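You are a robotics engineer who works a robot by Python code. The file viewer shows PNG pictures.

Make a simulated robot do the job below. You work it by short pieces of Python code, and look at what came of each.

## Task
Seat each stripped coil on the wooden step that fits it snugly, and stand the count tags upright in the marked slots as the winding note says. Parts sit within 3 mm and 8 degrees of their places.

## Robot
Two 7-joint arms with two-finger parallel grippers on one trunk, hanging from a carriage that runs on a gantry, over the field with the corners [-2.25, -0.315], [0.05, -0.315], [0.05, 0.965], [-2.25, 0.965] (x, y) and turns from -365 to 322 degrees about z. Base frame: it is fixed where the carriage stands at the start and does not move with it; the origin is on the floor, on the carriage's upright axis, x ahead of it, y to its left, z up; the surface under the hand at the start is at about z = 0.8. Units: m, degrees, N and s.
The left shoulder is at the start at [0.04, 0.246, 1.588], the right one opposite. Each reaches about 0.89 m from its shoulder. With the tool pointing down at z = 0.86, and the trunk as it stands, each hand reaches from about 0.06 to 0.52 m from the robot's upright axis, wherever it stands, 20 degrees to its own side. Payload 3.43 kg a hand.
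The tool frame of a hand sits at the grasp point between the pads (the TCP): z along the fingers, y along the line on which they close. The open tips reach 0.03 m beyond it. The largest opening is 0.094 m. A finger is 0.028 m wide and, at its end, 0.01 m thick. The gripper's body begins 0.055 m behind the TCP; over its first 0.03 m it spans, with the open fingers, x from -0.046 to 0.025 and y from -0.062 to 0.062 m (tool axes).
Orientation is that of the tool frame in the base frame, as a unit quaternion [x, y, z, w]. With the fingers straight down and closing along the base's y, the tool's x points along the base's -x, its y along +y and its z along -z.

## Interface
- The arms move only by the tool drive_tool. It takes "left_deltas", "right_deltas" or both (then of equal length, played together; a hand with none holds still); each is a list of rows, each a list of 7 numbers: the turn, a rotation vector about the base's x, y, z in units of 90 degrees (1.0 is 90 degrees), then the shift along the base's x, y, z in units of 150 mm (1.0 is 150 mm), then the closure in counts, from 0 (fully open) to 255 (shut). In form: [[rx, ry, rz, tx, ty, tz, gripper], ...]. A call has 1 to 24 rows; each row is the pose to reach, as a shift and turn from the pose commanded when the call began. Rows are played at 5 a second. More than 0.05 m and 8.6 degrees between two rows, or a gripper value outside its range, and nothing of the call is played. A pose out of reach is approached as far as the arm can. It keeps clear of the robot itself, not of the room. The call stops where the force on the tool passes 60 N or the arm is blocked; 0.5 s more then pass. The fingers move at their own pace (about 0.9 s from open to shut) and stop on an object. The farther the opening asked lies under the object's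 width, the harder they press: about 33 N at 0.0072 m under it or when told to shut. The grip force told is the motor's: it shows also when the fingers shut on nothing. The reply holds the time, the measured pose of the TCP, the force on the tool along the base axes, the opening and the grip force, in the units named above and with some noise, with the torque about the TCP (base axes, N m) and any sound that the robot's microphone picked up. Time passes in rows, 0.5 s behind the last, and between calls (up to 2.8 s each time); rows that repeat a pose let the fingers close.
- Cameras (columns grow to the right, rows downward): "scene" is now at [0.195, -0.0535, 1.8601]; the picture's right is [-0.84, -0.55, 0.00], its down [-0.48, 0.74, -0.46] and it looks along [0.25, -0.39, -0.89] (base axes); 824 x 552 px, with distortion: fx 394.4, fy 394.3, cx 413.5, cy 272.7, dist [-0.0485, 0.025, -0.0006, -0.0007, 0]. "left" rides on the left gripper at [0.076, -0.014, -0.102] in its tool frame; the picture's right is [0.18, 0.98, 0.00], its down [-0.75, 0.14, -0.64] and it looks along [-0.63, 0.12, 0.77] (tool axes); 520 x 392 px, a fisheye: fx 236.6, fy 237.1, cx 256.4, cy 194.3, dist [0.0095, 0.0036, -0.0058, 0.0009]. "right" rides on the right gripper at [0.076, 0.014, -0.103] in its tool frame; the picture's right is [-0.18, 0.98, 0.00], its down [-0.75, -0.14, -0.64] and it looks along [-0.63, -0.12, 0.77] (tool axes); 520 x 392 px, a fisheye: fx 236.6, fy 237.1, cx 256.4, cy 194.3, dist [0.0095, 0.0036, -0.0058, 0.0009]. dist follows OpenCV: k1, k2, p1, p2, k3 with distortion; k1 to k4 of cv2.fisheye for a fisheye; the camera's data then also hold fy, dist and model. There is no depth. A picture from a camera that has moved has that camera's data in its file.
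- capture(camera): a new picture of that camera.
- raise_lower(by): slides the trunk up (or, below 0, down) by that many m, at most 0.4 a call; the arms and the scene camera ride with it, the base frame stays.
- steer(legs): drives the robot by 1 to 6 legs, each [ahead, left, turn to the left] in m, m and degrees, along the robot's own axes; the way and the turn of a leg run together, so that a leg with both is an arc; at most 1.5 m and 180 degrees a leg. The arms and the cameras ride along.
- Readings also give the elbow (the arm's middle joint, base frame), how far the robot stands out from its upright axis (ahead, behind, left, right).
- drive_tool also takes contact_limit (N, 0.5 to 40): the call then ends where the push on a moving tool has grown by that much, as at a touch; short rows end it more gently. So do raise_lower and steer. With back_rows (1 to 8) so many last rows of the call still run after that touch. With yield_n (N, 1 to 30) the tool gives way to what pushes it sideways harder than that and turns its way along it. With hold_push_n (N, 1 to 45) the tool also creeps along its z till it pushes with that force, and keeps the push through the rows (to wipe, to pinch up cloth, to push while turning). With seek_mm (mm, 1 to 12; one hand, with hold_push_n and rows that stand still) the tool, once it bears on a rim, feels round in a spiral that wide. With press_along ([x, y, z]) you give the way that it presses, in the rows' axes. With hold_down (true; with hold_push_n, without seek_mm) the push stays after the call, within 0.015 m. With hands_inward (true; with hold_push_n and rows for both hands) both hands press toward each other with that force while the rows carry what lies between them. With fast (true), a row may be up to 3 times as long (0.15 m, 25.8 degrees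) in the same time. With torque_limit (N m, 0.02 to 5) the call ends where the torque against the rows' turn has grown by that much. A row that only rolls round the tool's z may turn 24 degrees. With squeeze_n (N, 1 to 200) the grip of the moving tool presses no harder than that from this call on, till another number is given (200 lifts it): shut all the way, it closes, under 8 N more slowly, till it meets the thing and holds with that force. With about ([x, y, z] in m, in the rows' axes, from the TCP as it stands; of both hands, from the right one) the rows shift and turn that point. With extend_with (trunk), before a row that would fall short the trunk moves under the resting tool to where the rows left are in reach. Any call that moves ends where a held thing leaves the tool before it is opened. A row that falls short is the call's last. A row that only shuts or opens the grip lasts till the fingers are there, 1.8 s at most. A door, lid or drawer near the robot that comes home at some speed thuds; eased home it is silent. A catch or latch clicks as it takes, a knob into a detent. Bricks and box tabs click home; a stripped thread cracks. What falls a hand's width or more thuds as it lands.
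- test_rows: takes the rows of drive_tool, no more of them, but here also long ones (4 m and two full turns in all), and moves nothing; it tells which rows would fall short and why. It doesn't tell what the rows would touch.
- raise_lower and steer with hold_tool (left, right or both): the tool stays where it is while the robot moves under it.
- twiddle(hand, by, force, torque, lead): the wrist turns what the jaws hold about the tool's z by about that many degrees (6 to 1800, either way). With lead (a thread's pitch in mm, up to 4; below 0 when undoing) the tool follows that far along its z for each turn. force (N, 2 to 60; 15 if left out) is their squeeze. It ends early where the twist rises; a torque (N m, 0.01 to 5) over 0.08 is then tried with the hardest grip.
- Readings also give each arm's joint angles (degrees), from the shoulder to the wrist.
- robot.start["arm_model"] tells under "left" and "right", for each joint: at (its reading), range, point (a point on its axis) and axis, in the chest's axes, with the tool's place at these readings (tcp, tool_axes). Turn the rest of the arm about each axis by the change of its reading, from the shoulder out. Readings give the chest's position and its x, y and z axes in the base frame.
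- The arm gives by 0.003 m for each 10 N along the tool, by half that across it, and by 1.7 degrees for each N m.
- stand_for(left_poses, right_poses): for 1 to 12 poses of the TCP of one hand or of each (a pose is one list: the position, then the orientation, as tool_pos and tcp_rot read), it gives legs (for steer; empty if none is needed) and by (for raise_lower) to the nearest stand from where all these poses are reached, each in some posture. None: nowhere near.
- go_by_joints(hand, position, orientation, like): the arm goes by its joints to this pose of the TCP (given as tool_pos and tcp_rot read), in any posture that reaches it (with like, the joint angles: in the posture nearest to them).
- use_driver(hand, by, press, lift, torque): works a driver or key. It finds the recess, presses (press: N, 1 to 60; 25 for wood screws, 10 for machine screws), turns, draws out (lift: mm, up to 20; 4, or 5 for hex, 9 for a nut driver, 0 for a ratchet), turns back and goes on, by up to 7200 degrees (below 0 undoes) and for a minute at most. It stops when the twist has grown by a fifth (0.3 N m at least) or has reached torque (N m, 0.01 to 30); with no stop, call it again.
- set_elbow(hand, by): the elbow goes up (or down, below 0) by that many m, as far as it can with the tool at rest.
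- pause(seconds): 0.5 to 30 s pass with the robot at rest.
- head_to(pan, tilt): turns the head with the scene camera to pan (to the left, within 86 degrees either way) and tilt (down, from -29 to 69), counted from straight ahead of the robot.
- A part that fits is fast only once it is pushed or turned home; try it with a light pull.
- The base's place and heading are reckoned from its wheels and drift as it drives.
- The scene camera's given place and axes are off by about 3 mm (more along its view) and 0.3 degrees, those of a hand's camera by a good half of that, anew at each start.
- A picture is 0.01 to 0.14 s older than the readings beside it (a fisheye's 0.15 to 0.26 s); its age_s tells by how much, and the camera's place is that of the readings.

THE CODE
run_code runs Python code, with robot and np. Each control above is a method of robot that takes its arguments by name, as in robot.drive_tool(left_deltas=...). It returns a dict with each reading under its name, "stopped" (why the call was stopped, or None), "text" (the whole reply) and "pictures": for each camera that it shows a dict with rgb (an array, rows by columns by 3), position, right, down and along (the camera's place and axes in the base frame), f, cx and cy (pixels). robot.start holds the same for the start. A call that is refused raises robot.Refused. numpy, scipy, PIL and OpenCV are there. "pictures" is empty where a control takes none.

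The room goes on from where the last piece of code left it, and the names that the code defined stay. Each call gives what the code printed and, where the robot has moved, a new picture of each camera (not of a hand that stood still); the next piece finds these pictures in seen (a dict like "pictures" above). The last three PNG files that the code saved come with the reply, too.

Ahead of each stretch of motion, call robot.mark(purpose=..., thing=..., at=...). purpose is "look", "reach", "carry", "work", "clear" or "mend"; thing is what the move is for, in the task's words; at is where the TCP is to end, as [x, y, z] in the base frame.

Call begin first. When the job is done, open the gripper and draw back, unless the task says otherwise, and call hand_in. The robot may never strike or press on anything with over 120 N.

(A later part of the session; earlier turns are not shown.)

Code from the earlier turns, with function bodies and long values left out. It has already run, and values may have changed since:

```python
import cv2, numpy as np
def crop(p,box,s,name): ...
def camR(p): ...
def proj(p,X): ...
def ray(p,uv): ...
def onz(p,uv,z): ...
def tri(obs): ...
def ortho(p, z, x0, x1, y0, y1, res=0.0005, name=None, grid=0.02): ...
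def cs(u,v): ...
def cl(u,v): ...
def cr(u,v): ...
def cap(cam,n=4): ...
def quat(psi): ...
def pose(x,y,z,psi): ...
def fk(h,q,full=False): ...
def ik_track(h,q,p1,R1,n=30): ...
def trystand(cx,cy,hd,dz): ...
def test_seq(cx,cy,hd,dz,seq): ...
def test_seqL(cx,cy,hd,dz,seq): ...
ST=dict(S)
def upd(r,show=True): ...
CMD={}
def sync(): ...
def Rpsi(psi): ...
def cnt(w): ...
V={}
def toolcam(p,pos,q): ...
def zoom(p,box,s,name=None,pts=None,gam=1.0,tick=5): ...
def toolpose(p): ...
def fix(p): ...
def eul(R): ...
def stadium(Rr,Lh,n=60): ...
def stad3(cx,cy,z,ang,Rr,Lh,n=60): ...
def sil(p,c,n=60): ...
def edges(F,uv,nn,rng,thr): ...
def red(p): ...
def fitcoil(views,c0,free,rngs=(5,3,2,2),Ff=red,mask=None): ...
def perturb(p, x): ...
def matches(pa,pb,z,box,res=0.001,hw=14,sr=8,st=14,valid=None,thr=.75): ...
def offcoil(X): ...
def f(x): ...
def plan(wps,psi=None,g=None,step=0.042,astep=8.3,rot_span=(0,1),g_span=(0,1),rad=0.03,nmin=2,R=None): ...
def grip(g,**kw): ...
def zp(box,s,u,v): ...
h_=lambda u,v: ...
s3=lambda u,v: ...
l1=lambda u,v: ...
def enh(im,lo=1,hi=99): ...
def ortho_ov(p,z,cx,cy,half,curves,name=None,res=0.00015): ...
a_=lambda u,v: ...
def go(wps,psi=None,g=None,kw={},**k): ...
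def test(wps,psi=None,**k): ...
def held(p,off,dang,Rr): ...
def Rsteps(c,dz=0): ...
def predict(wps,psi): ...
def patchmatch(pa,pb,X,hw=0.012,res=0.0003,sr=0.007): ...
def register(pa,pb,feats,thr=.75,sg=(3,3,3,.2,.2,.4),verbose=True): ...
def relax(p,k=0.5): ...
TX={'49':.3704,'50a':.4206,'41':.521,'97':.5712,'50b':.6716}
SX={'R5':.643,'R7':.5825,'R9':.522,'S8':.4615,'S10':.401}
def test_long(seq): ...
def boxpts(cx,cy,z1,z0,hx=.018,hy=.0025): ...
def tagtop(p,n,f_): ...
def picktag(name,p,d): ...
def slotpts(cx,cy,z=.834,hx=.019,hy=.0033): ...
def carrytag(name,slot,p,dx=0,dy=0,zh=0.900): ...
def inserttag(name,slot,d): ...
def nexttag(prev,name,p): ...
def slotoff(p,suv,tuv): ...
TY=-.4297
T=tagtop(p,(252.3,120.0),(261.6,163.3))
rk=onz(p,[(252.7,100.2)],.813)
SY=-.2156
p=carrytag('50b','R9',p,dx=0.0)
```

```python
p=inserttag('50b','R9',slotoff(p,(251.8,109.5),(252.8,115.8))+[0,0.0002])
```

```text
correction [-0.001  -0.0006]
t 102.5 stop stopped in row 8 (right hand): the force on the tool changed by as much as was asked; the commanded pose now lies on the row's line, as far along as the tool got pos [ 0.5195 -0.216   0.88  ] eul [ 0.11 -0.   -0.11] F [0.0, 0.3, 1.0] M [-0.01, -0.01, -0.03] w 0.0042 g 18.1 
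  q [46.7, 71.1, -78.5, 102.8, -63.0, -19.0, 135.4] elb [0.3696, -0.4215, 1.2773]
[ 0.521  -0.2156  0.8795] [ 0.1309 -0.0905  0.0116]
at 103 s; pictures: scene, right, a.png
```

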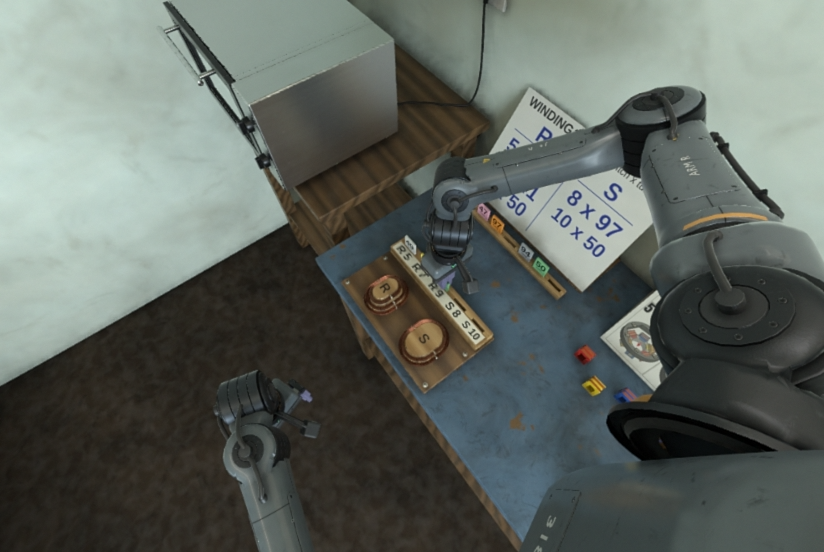

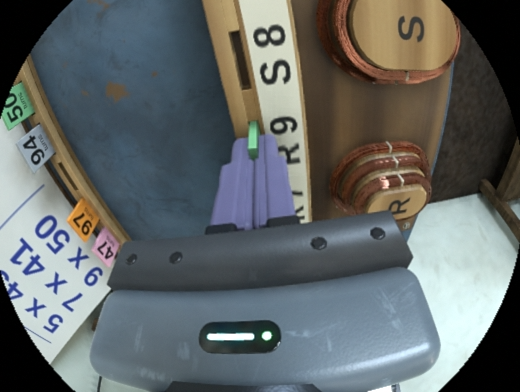

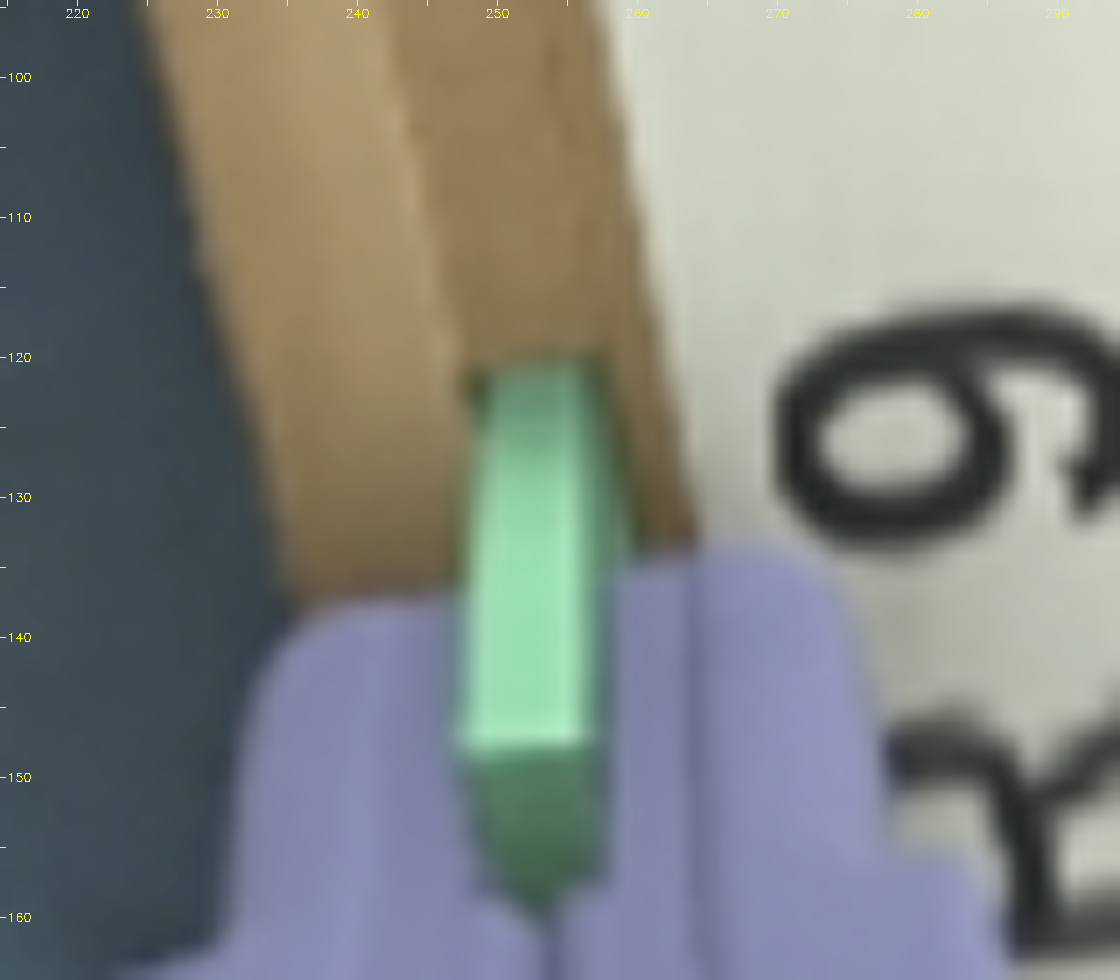

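```python
p=nexttag('50b','97',p)
```

```text
t 103.3 stop None pos [ 0.5194 -0.2161  0.88  ] eul [ 0.11 -0.   -0.11] F [0.2, 0.8, 0.9] M [-0.02, 0.0, 0.0] w 0.0262 g 0.1 
  q [46.7, 71.1, -78.5, 102.8, -63.0, -19.0, 135.4] elb [0.3696, -0.4215, 1.2773]
t 105.5 stop None pos [ 0.5709 -0.4285  0.8926] eul [ 0.11  0.   -0.  ] F [-0.2, -0.1, 0.6] M [-0.01, -0.01, 0.03] w 0.0262 g 0.0 
  q [42.9, 82.1, -75.8, 77.9, -56.9, 0.8, 104.9] elb [0.3334, -0.4573, 1.3168]
[ 0.5714 -0.4275  0.8932] [ 0.1294 -0.0469  0.0338] 0.233
at 106 s; pictures: scene, right, a.png, c.png
```

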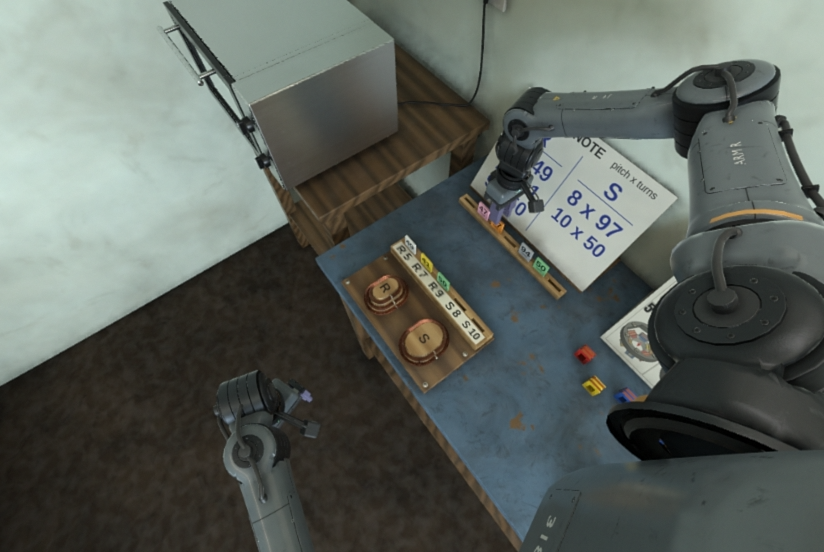

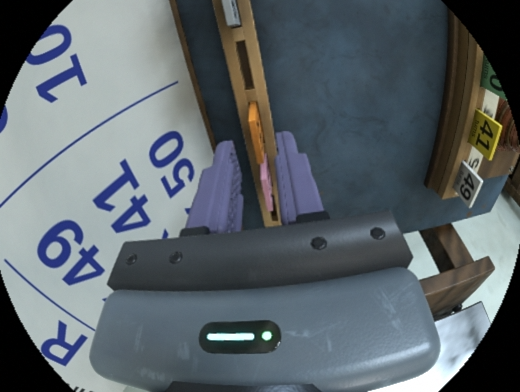

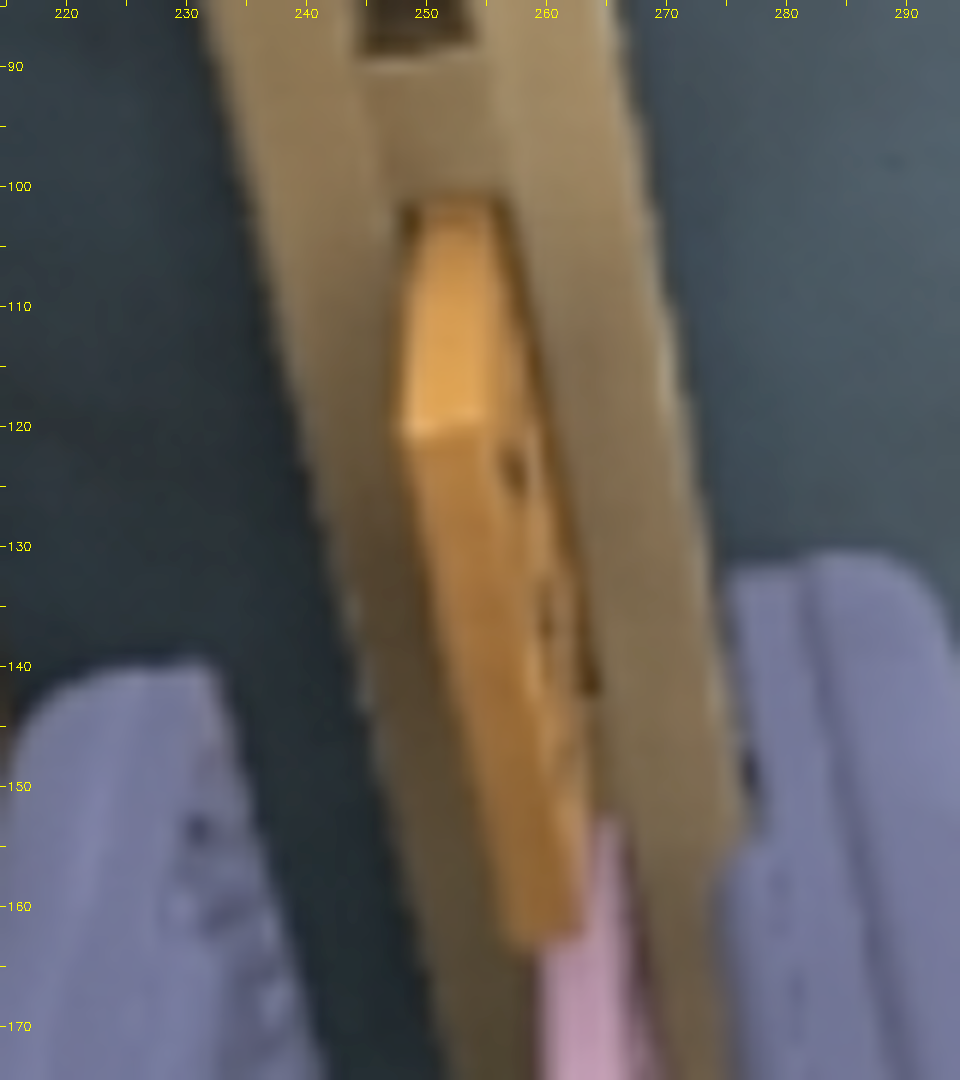

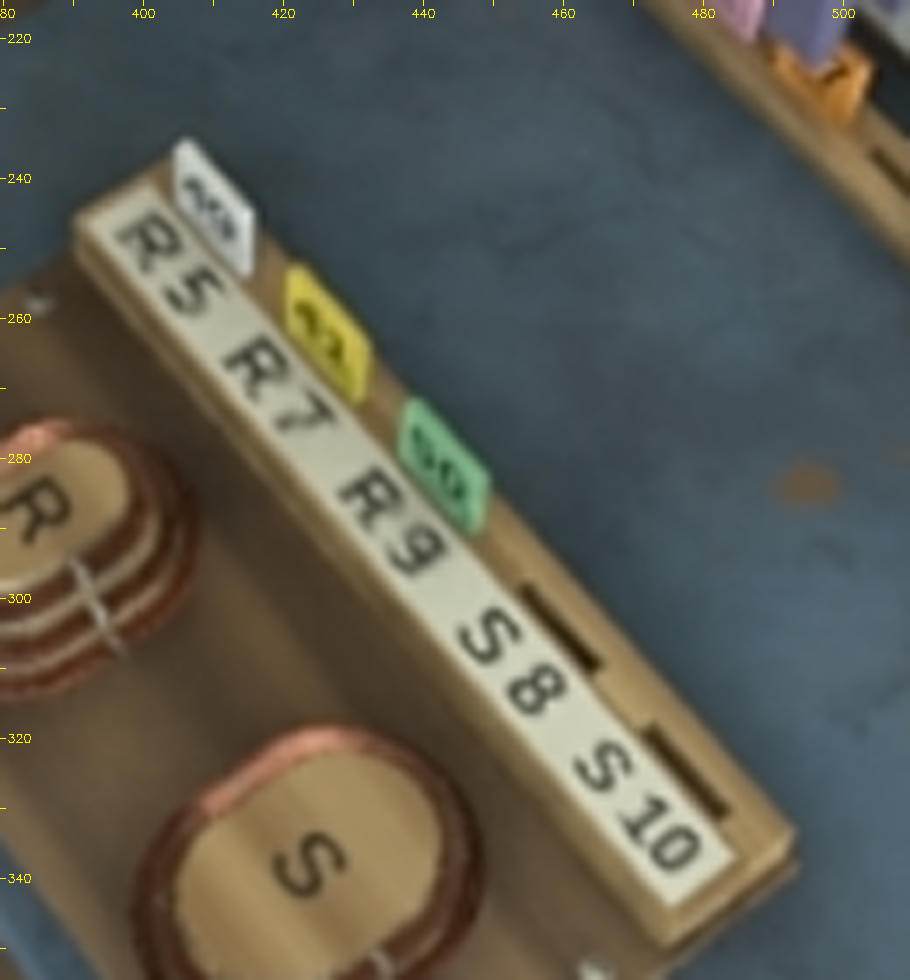

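```python
T=tagtop(p,(251.3,120.5),(260.0,163.2));rk=onz(p,[(252.0,101.0)],.813);print(rk)
p=picktag('97',p,np.array([T[0]+0.0007,(T[1]+rk[:,1].mean())/2])-p['tcp'][:2])
assert 0.003<ST['right_width']<0.006 and np.linalg.norm(ST['right_wrist_force'])<4
SY=-.2158
p=carrytag('97','S8',p,dx=0.0)
ortho(p,0.834,0.37,0.53,-0.26,-0.15,res=0.00015,grid=0.01,name='b.png');
```

```text
top [ 0.5699 -0.4281  0.8493] len 0.0339716605312953 yaw -0.304396702740404 rel [-0.0015 -0.0006 -0.0439]
[[ 0.5508 -0.4277  0.813 ]]
t 106.8 stop None pos [ 0.5703 -0.43    0.8599] eul [-0.23  0.11  0.  ] F [-0.4, -0.3, 0.0] M [-0.02, 0.01, 0.0] w 0.0262 g 0.1 
  q [40.4, 78.4, -76.8, 73.2, -53.4, 1.2, 104.2] elb [0.3443, -0.4473, 1.2948]
t 109.0 stop None pos [ 0.5704 -0.4291  0.8612] eul [-0.23  0.11  0.  ] F [0.6, -0.1, 0.2] M [0.01, -0.02, 0.0] w 0.0038 g 16.9 
  q [40.5, 78.6, -76.7, 73.4, -53.5, 1.1, 104.3] elb [0.3443, -0.4473, 1.2948]
[ 0.5725 -0.429   0.8609] [-0.3908  0.1076  0.0915]
t 111.5 stop None pos [ 0.4601 -0.2163  0.8992] eul [ 0.23 -0.12 -0.34] F [0.7, -0.5, -0.4] M [-0.02, -0.05, 0.06] w 0.0038 g 17.3 
  q [45.1, 77.7, -80.3, 116.4, -62.0, -22.9, 141.9] elb [0.3452, -0.4445, 1.297]
[ 0.4606 -0.2159  0.8982] [ 0.1135 -0.1261 -0.2384]
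at 112 s; pictures: scene, right, a.png, b.png
```

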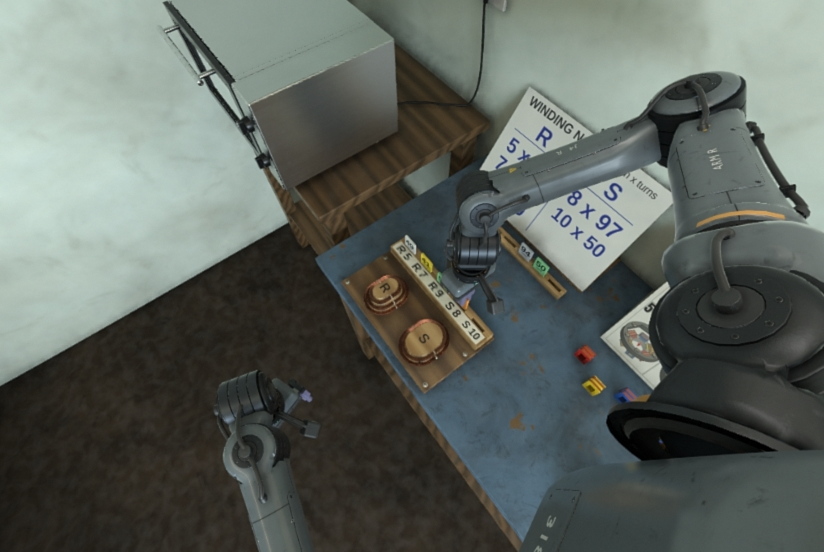

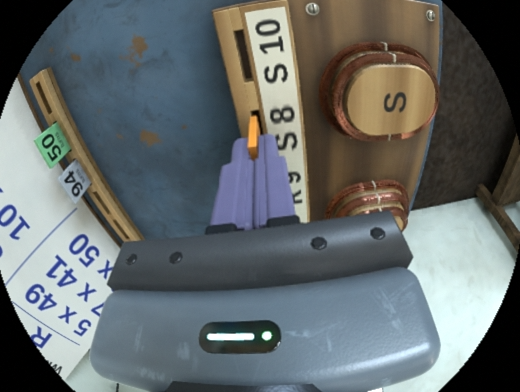

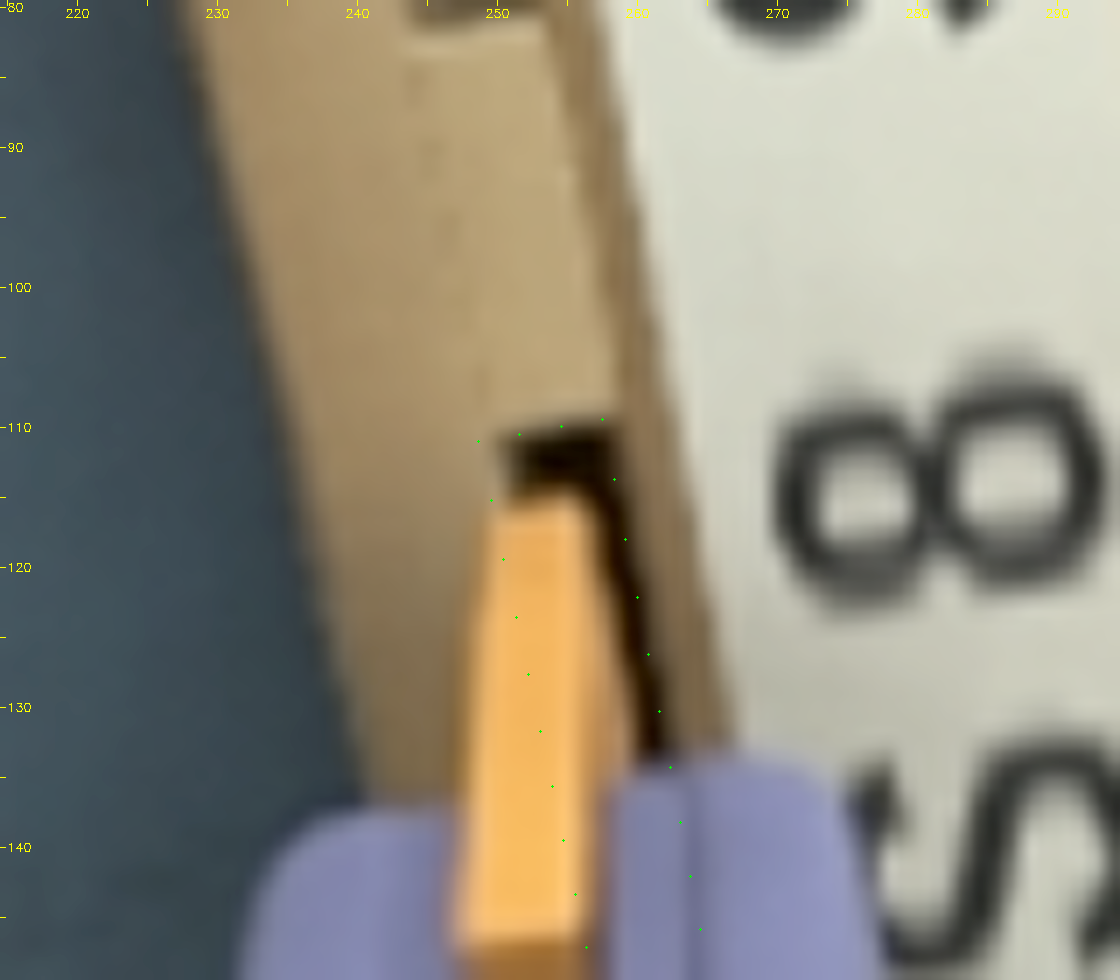

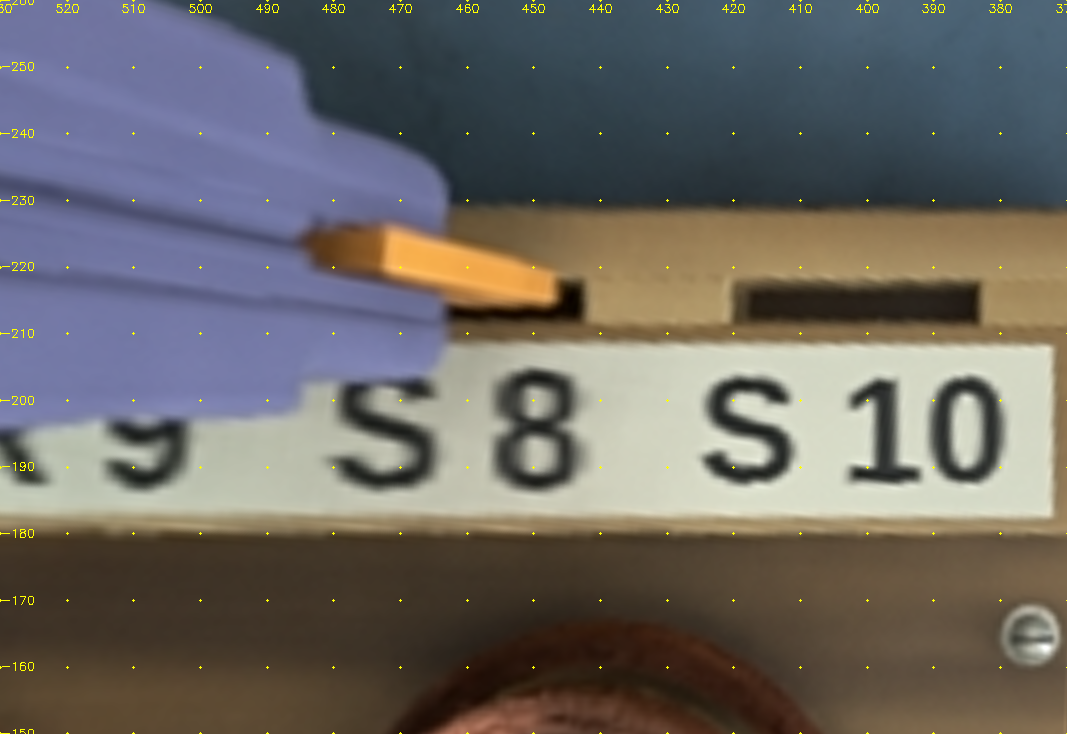

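```python
p=inserttag('97','S8',slotoff(p,(254.4,109.9),(252.6,115.0))+[0,0.0001])
```

```text
correction [0.0003 0.0012]
t 113.5 stop stopped in row 7 (right hand): the force on the tool changed by as much as was asked; the commanded pose now lies on the row's line, as far along as the tool got pos [ 0.4607 -0.2143  0.8817] eul [ 0.23 -0.12 -0.34] F [-0.3, 0.0, 0.6] M [-0.03, 0.06, 0.04] w 0.0038 g 17.0 
  q [43.4, 75.9, -80.9, 113.7, -59.6, -23.7, 140.2] elb [0.3513, -0.4416, 1.2892]
[ 0.462  -0.2151  0.8805] [ 0.0843  0.0277 -0.1258]
at 113 s; pictures: scene, right, a.png
```

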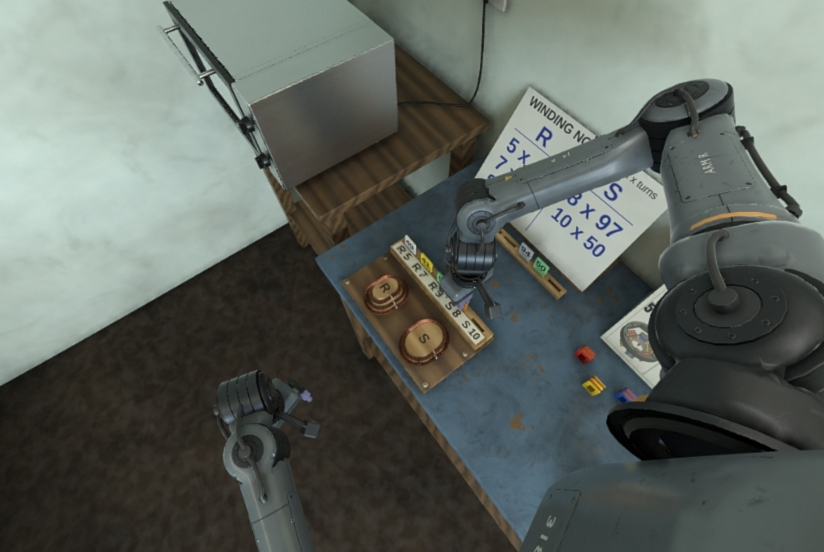

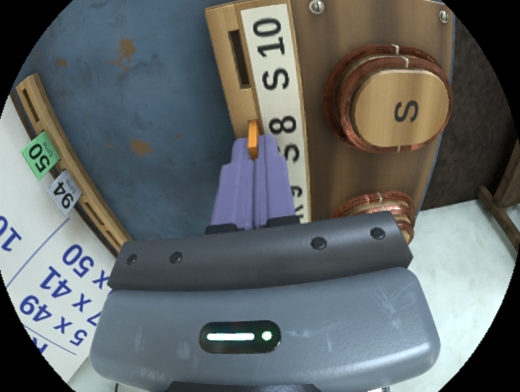

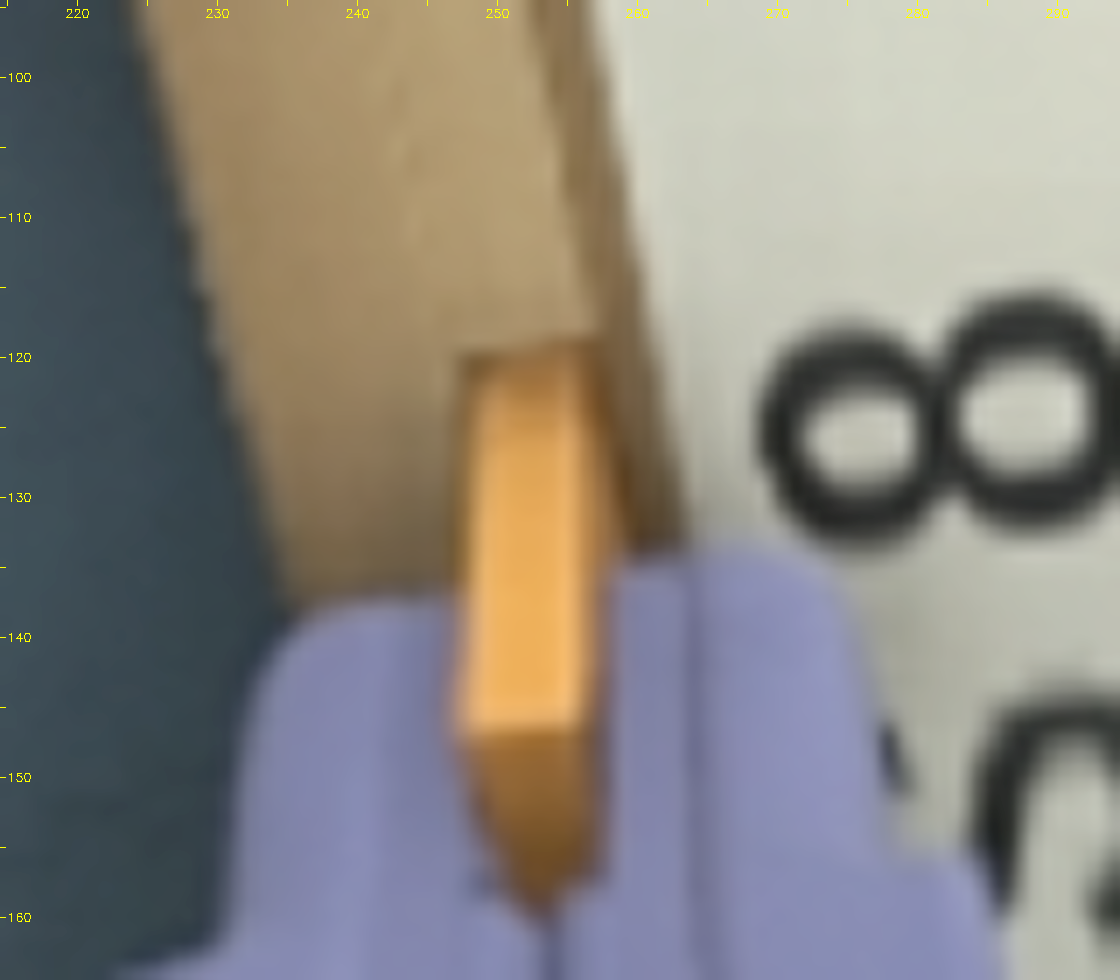

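```python
TY=-.4292
p=nexttag('97','50a',p)
```

```text
t 114.2 stop None pos [ 0.4607 -0.2143  0.8817] eul [ 0.23 -0.12 -0.34] F [0.9, 0.1, -0.1] M [0.01, 0.01, -0.01] w 0.0262 g 0.0 
  q [43.4, 75.9, -81.0, 113.7, -59.6, -23.7, 140.2] elb [0.3513, -0.4416, 1.2892]
t 116.4 stop None pos [ 0.4189 -0.43    0.8931] eul [ 0.23 -0.   -0.34] F [0.0, 0.3, 0.0] M [0.04, -0.05, 0.03] w 0.0262 g 0.1 
  q [33.9, 100.6, -88.2, 106.6, -35.9, -4.8, 113.5] elb [0.2634, -0.4863, 1.3926]
[ 0.4206 -0.4304  0.8924] [ 0.067  -0.028  -0.2142] 0.244
at 116 s; pictures: scene, right, a.png, c.png
```

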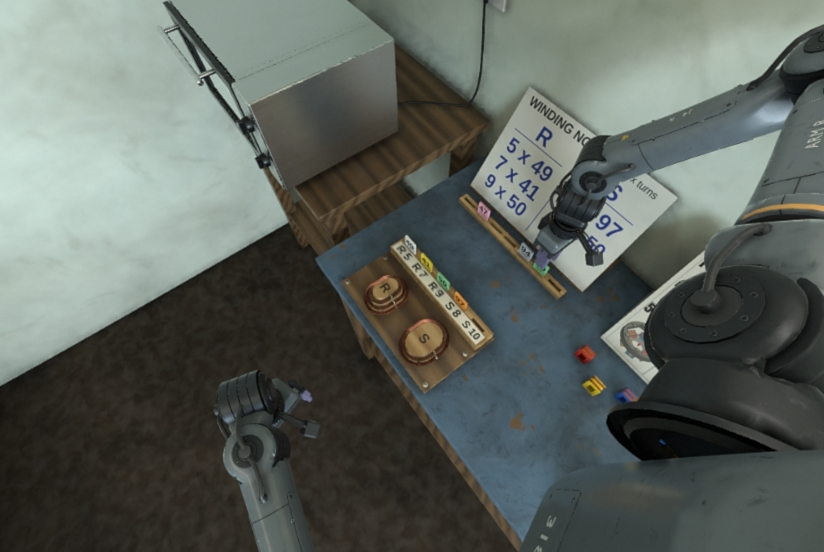

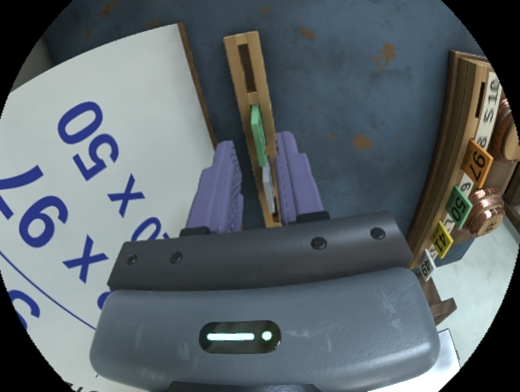

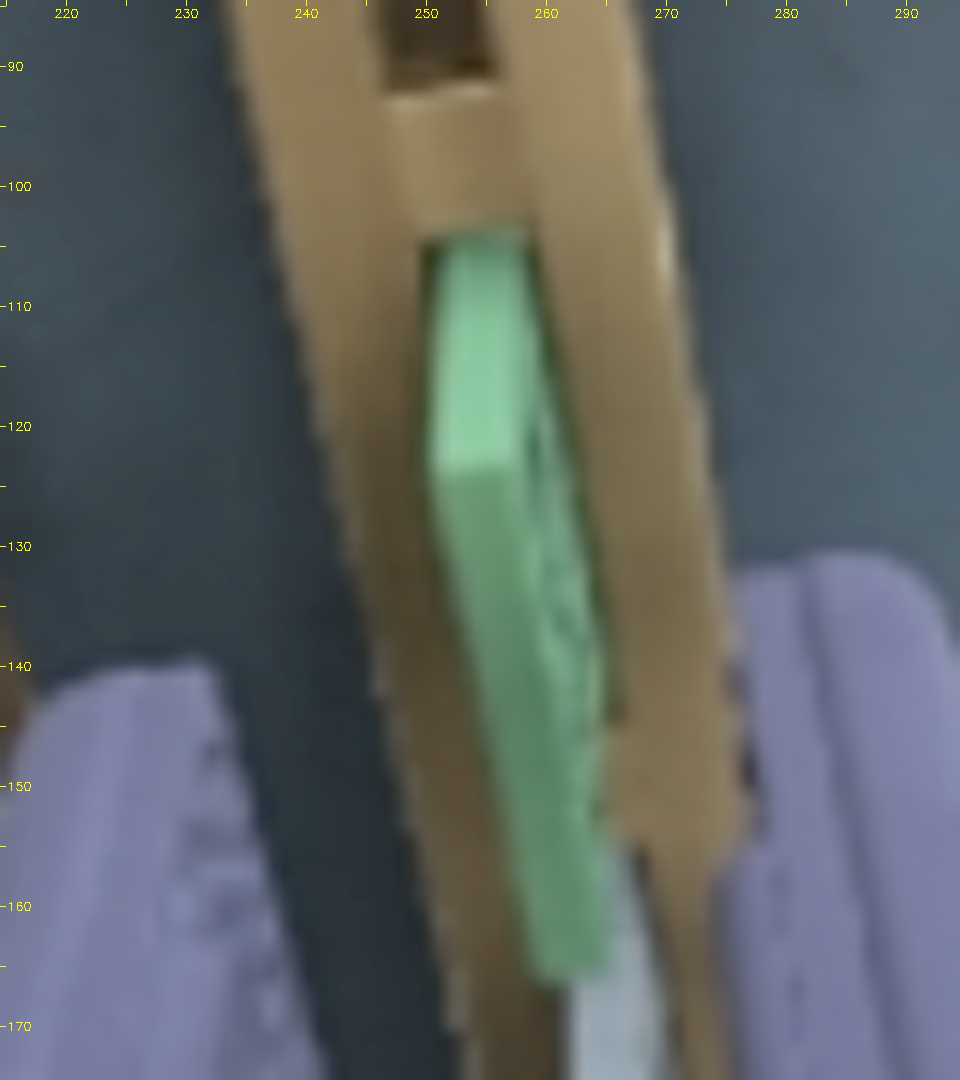

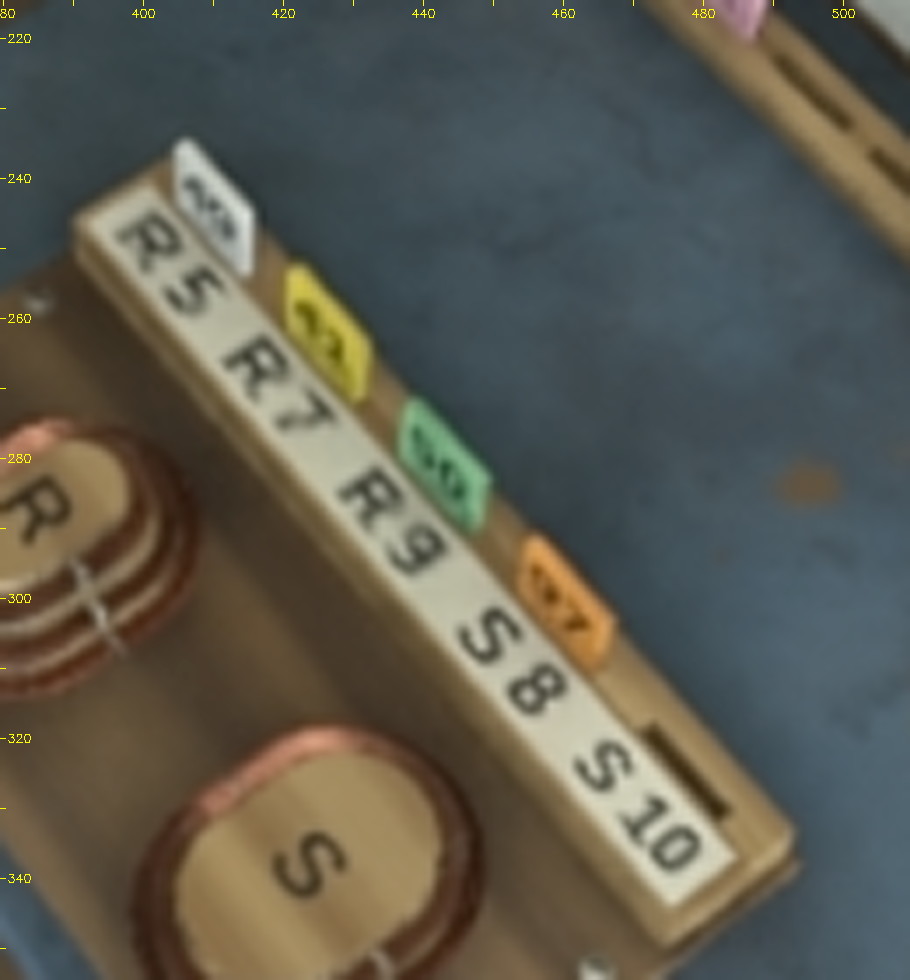

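```python
T=tagtop(p,(254.0,123.6),(262.2,166.3));rk=onz(p,[(254.3,104.0)],.813);print(rk)
p=picktag('50a',p,np.array([T[0]+0.0007,(T[1]+rk[:,1].mean())/2])-p['tcp'][:2])
assert 0.003<ST['right_width']<0.006 and np.linalg.norm(ST['right_wrist_force'])<4
SY=-.2148
p=carrytag('50a','S10',p,dx=0.0)
```

```text
top [ 0.4214 -0.4299  0.8493] len 0.034222105481368885 yaw -0.6896302882867098 rel [ 0.0008  0.0005 -0.0431]
[[ 0.4025 -0.4296  0.813 ]]
t 117.7 stop None pos [ 0.4212 -0.4294  0.86  ] eul [0.11 0.   0.46] F [0.1, 0.5, 0.0] M [-0.02, 0.0, -0.01] w 0.0262 g 0.1 
  q [32.3, 95.8, -90.0, 101.6, -32.3, -4.4, 112.8] elb [0.2799, -0.4852, 1.3667]
t 119.9 stop None pos [ 0.4205 -0.4298  0.8608] eul [0.   0.   0.46] F [-0.2, -0.3, -0.3] M [0.0, 0.0, -0.03] w 0.0041 g 16.9 
  q [32.3, 95.9, -89.9, 101.7, -32.4, -4.4, 112.9] elb [0.2779, -0.486, 1.3681]
[ 0.4219 -0.4293  0.8611] [-0.0433 -0.0143  0.5832]
t 122.2 stop None pos [ 0.4011 -0.2145  0.9005] eul [ 0.    0.23 -0.11] F [0.5, 1.0, -0.4] M [0.0, -0.02, 0.01] w 0.0041 g 16.8 
  q [39.8, 81.2, -81.5, 125.4, -58.0, -28.3, 145.1] elb [0.3306, -0.4568, 1.3068]
[ 0.402  -0.2143  0.8995] [-0.0322  0.1863  0.0535]
at 122 s; pictures: scene, right, a.png
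```

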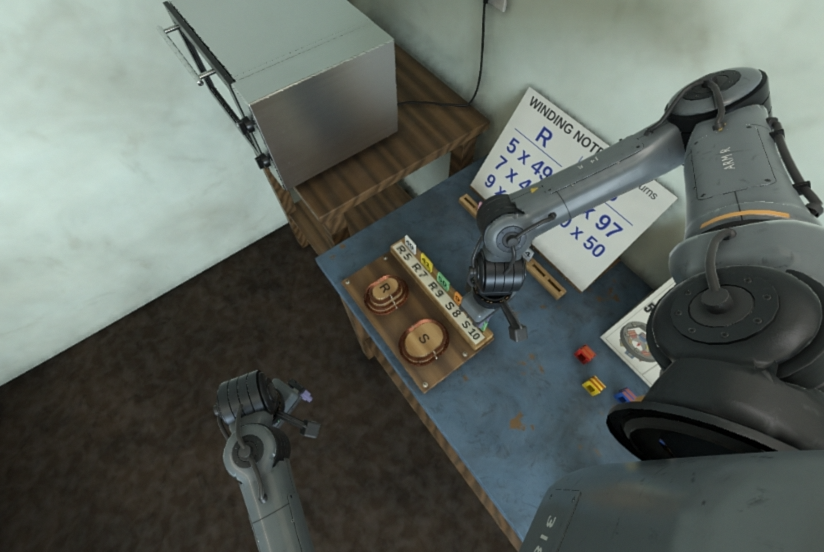

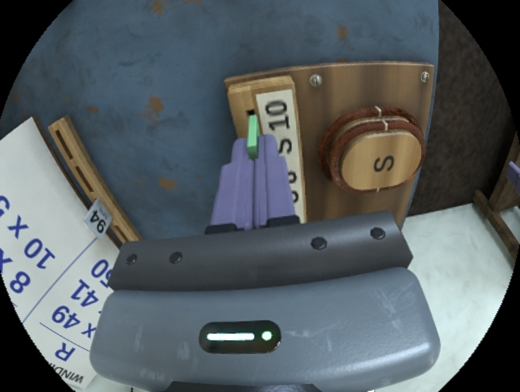

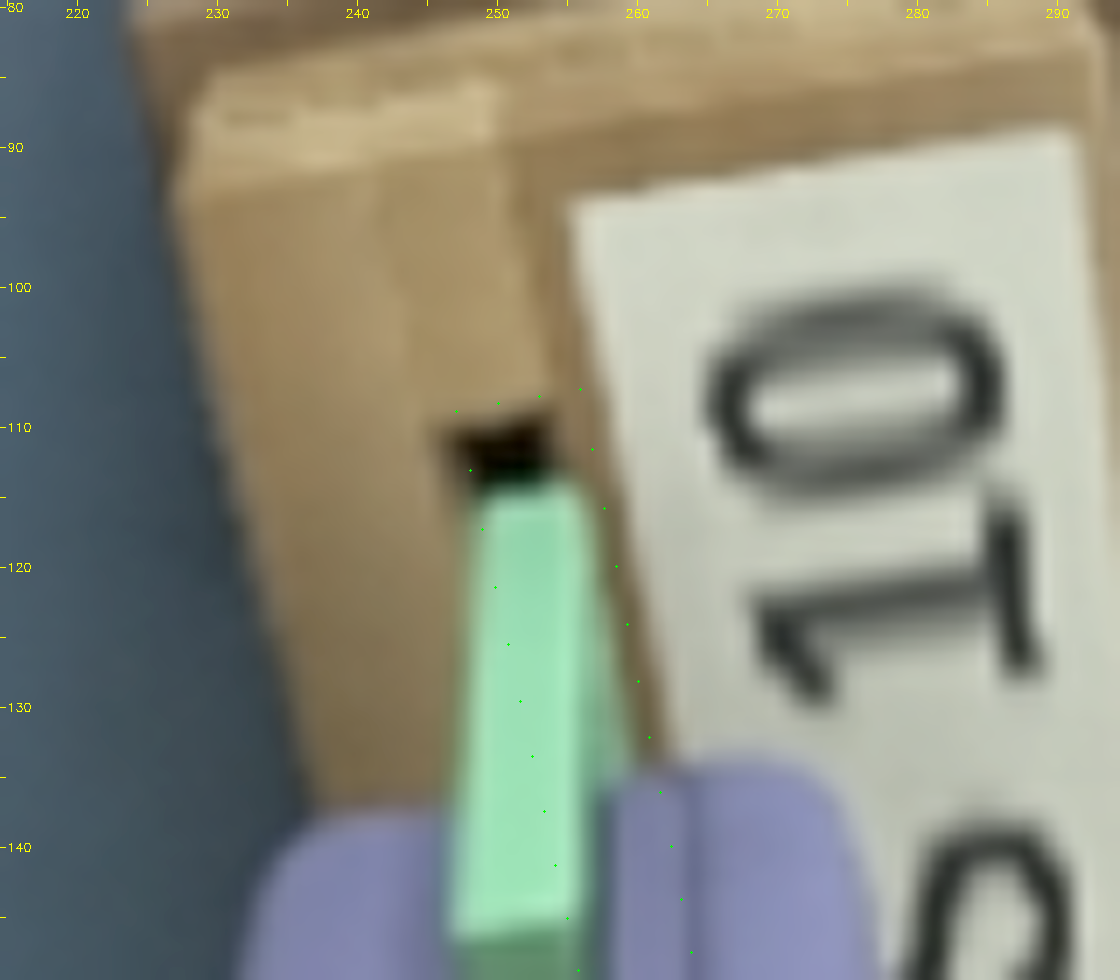

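```python
p=inserttag('50a','S10',slotoff(p,(249.8,109.6),(252.2,114.2))+[0,0.0001])
```

```text
correction [ 0.0001 -0.0019]
t 124.2 stop stopped in row 8 (right hand): the force on the tool changed by as much as was asked; the commanded pose now lies on the row's line, as far along as the tool got pos [ 0.4011 -0.2142  0.8792] eul [-0.12 -0.23 -0.23] F [0.4, 0.9, 1.4] M [0.02, 0.02, 0.0] w 0.0041 g 17.0 
  q [37.8, 79.6, -82.4, 122.4, -54.7, -29.6, 142.6] elb [0.3338, -0.4543, 1.2924]
[ 0.4028 -0.2154  0.8793] [-0.0625 -0.1437 -0.1892]
at 124 s; pictures: scene, right, a.png
```

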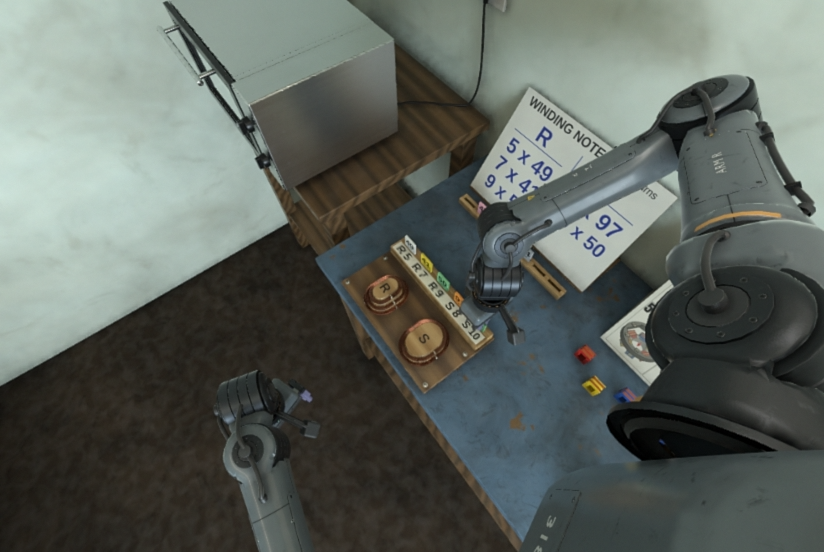

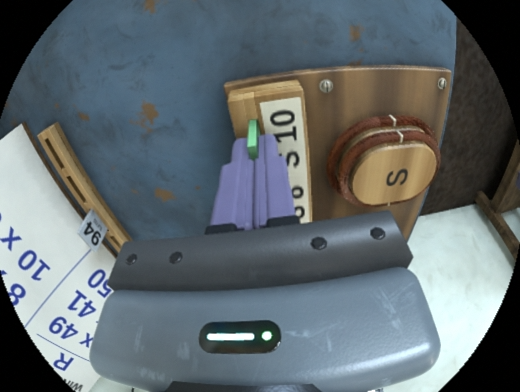

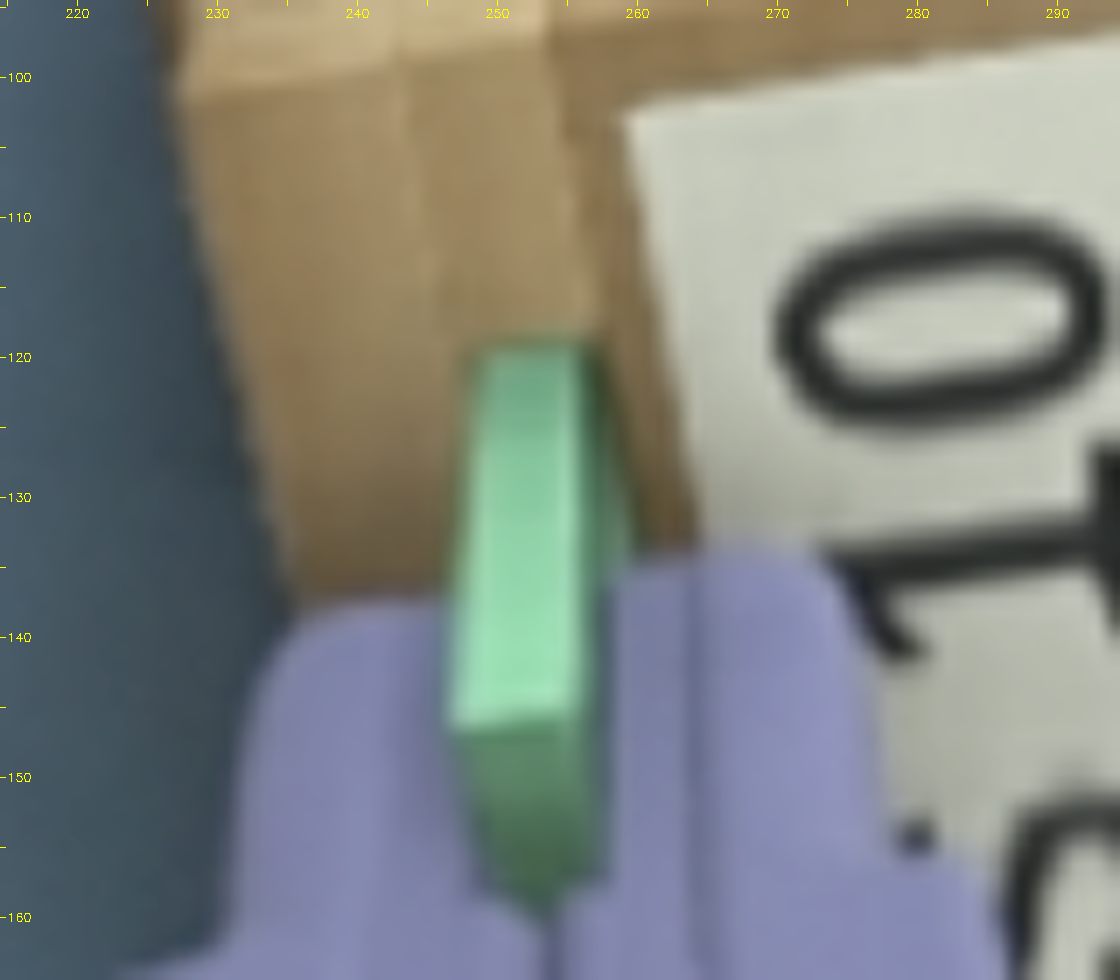

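```python
relax(p,.5);x,y,z=CMD['p']
wps=[[x,y,0.94],[0.42,-0.34,1.0]]
t=robot.test_rows(right_deltas=plan(wps)[0])['text'];print(t);predict(wps,0);assert 'every row' in t
robot.mark(purpose='clear',thing='count tag 50',at=wps[-1])
grip(cnt(0.026))
go(wps,g=0,g_span=(.1,.7))
p=V['end']=fix(cap('right'));q=cap('scene')
tp=np.array([[[SX[s]+dx,-.2152,.8695] for dx in np.linspace(-.0175,.0175,5)] for s in SX])
zoom(p,(300,40,460,220),6,'a.png',proj(p,tp),.8,tick=10)
zoom(q,(335,225,505,400),7,'b.png',None,.9,tick=10);
```

```text
every row is in reach
[ 43.  85. -78. 131. -64. -25. 149.] 0.0 [ 0.323  -0.4645  1.3267]
[ 45. 107. -77. 128. -57.  -8. 129.] 0.0 [ 0.2372 -0.4934  1.4224]
t 125.0 stop None pos [ 0.4006 -0.2174  0.8798] eul [-0.11 -0.11 -0.23] F [0.2, 0.0, -0.7] M [0.01, -0.02, -0.01] w 0.0258 g 0.0 
  q [37.7, 79.8, -82.5, 122.5, -54.5, -29.6, 142.4] elb [0.3336, -0.4518, 1.2944]
t 126.8 stop None pos [ 0.4199 -0.3408  1.0013] eul [ 0.11 -0.   -0.11] F [-0.6, 0.1, 0.0] M [-0.02, 0.0, -0.05] w 0.0937 g 0.1 
  q [42.6, 107.7, -75.5, 127.9, -56.9, -7.8, 129.5] elb [0.2344, -0.4935, 1.4277]
at 127 s; pictures: scene, right, a.png, b.png
```

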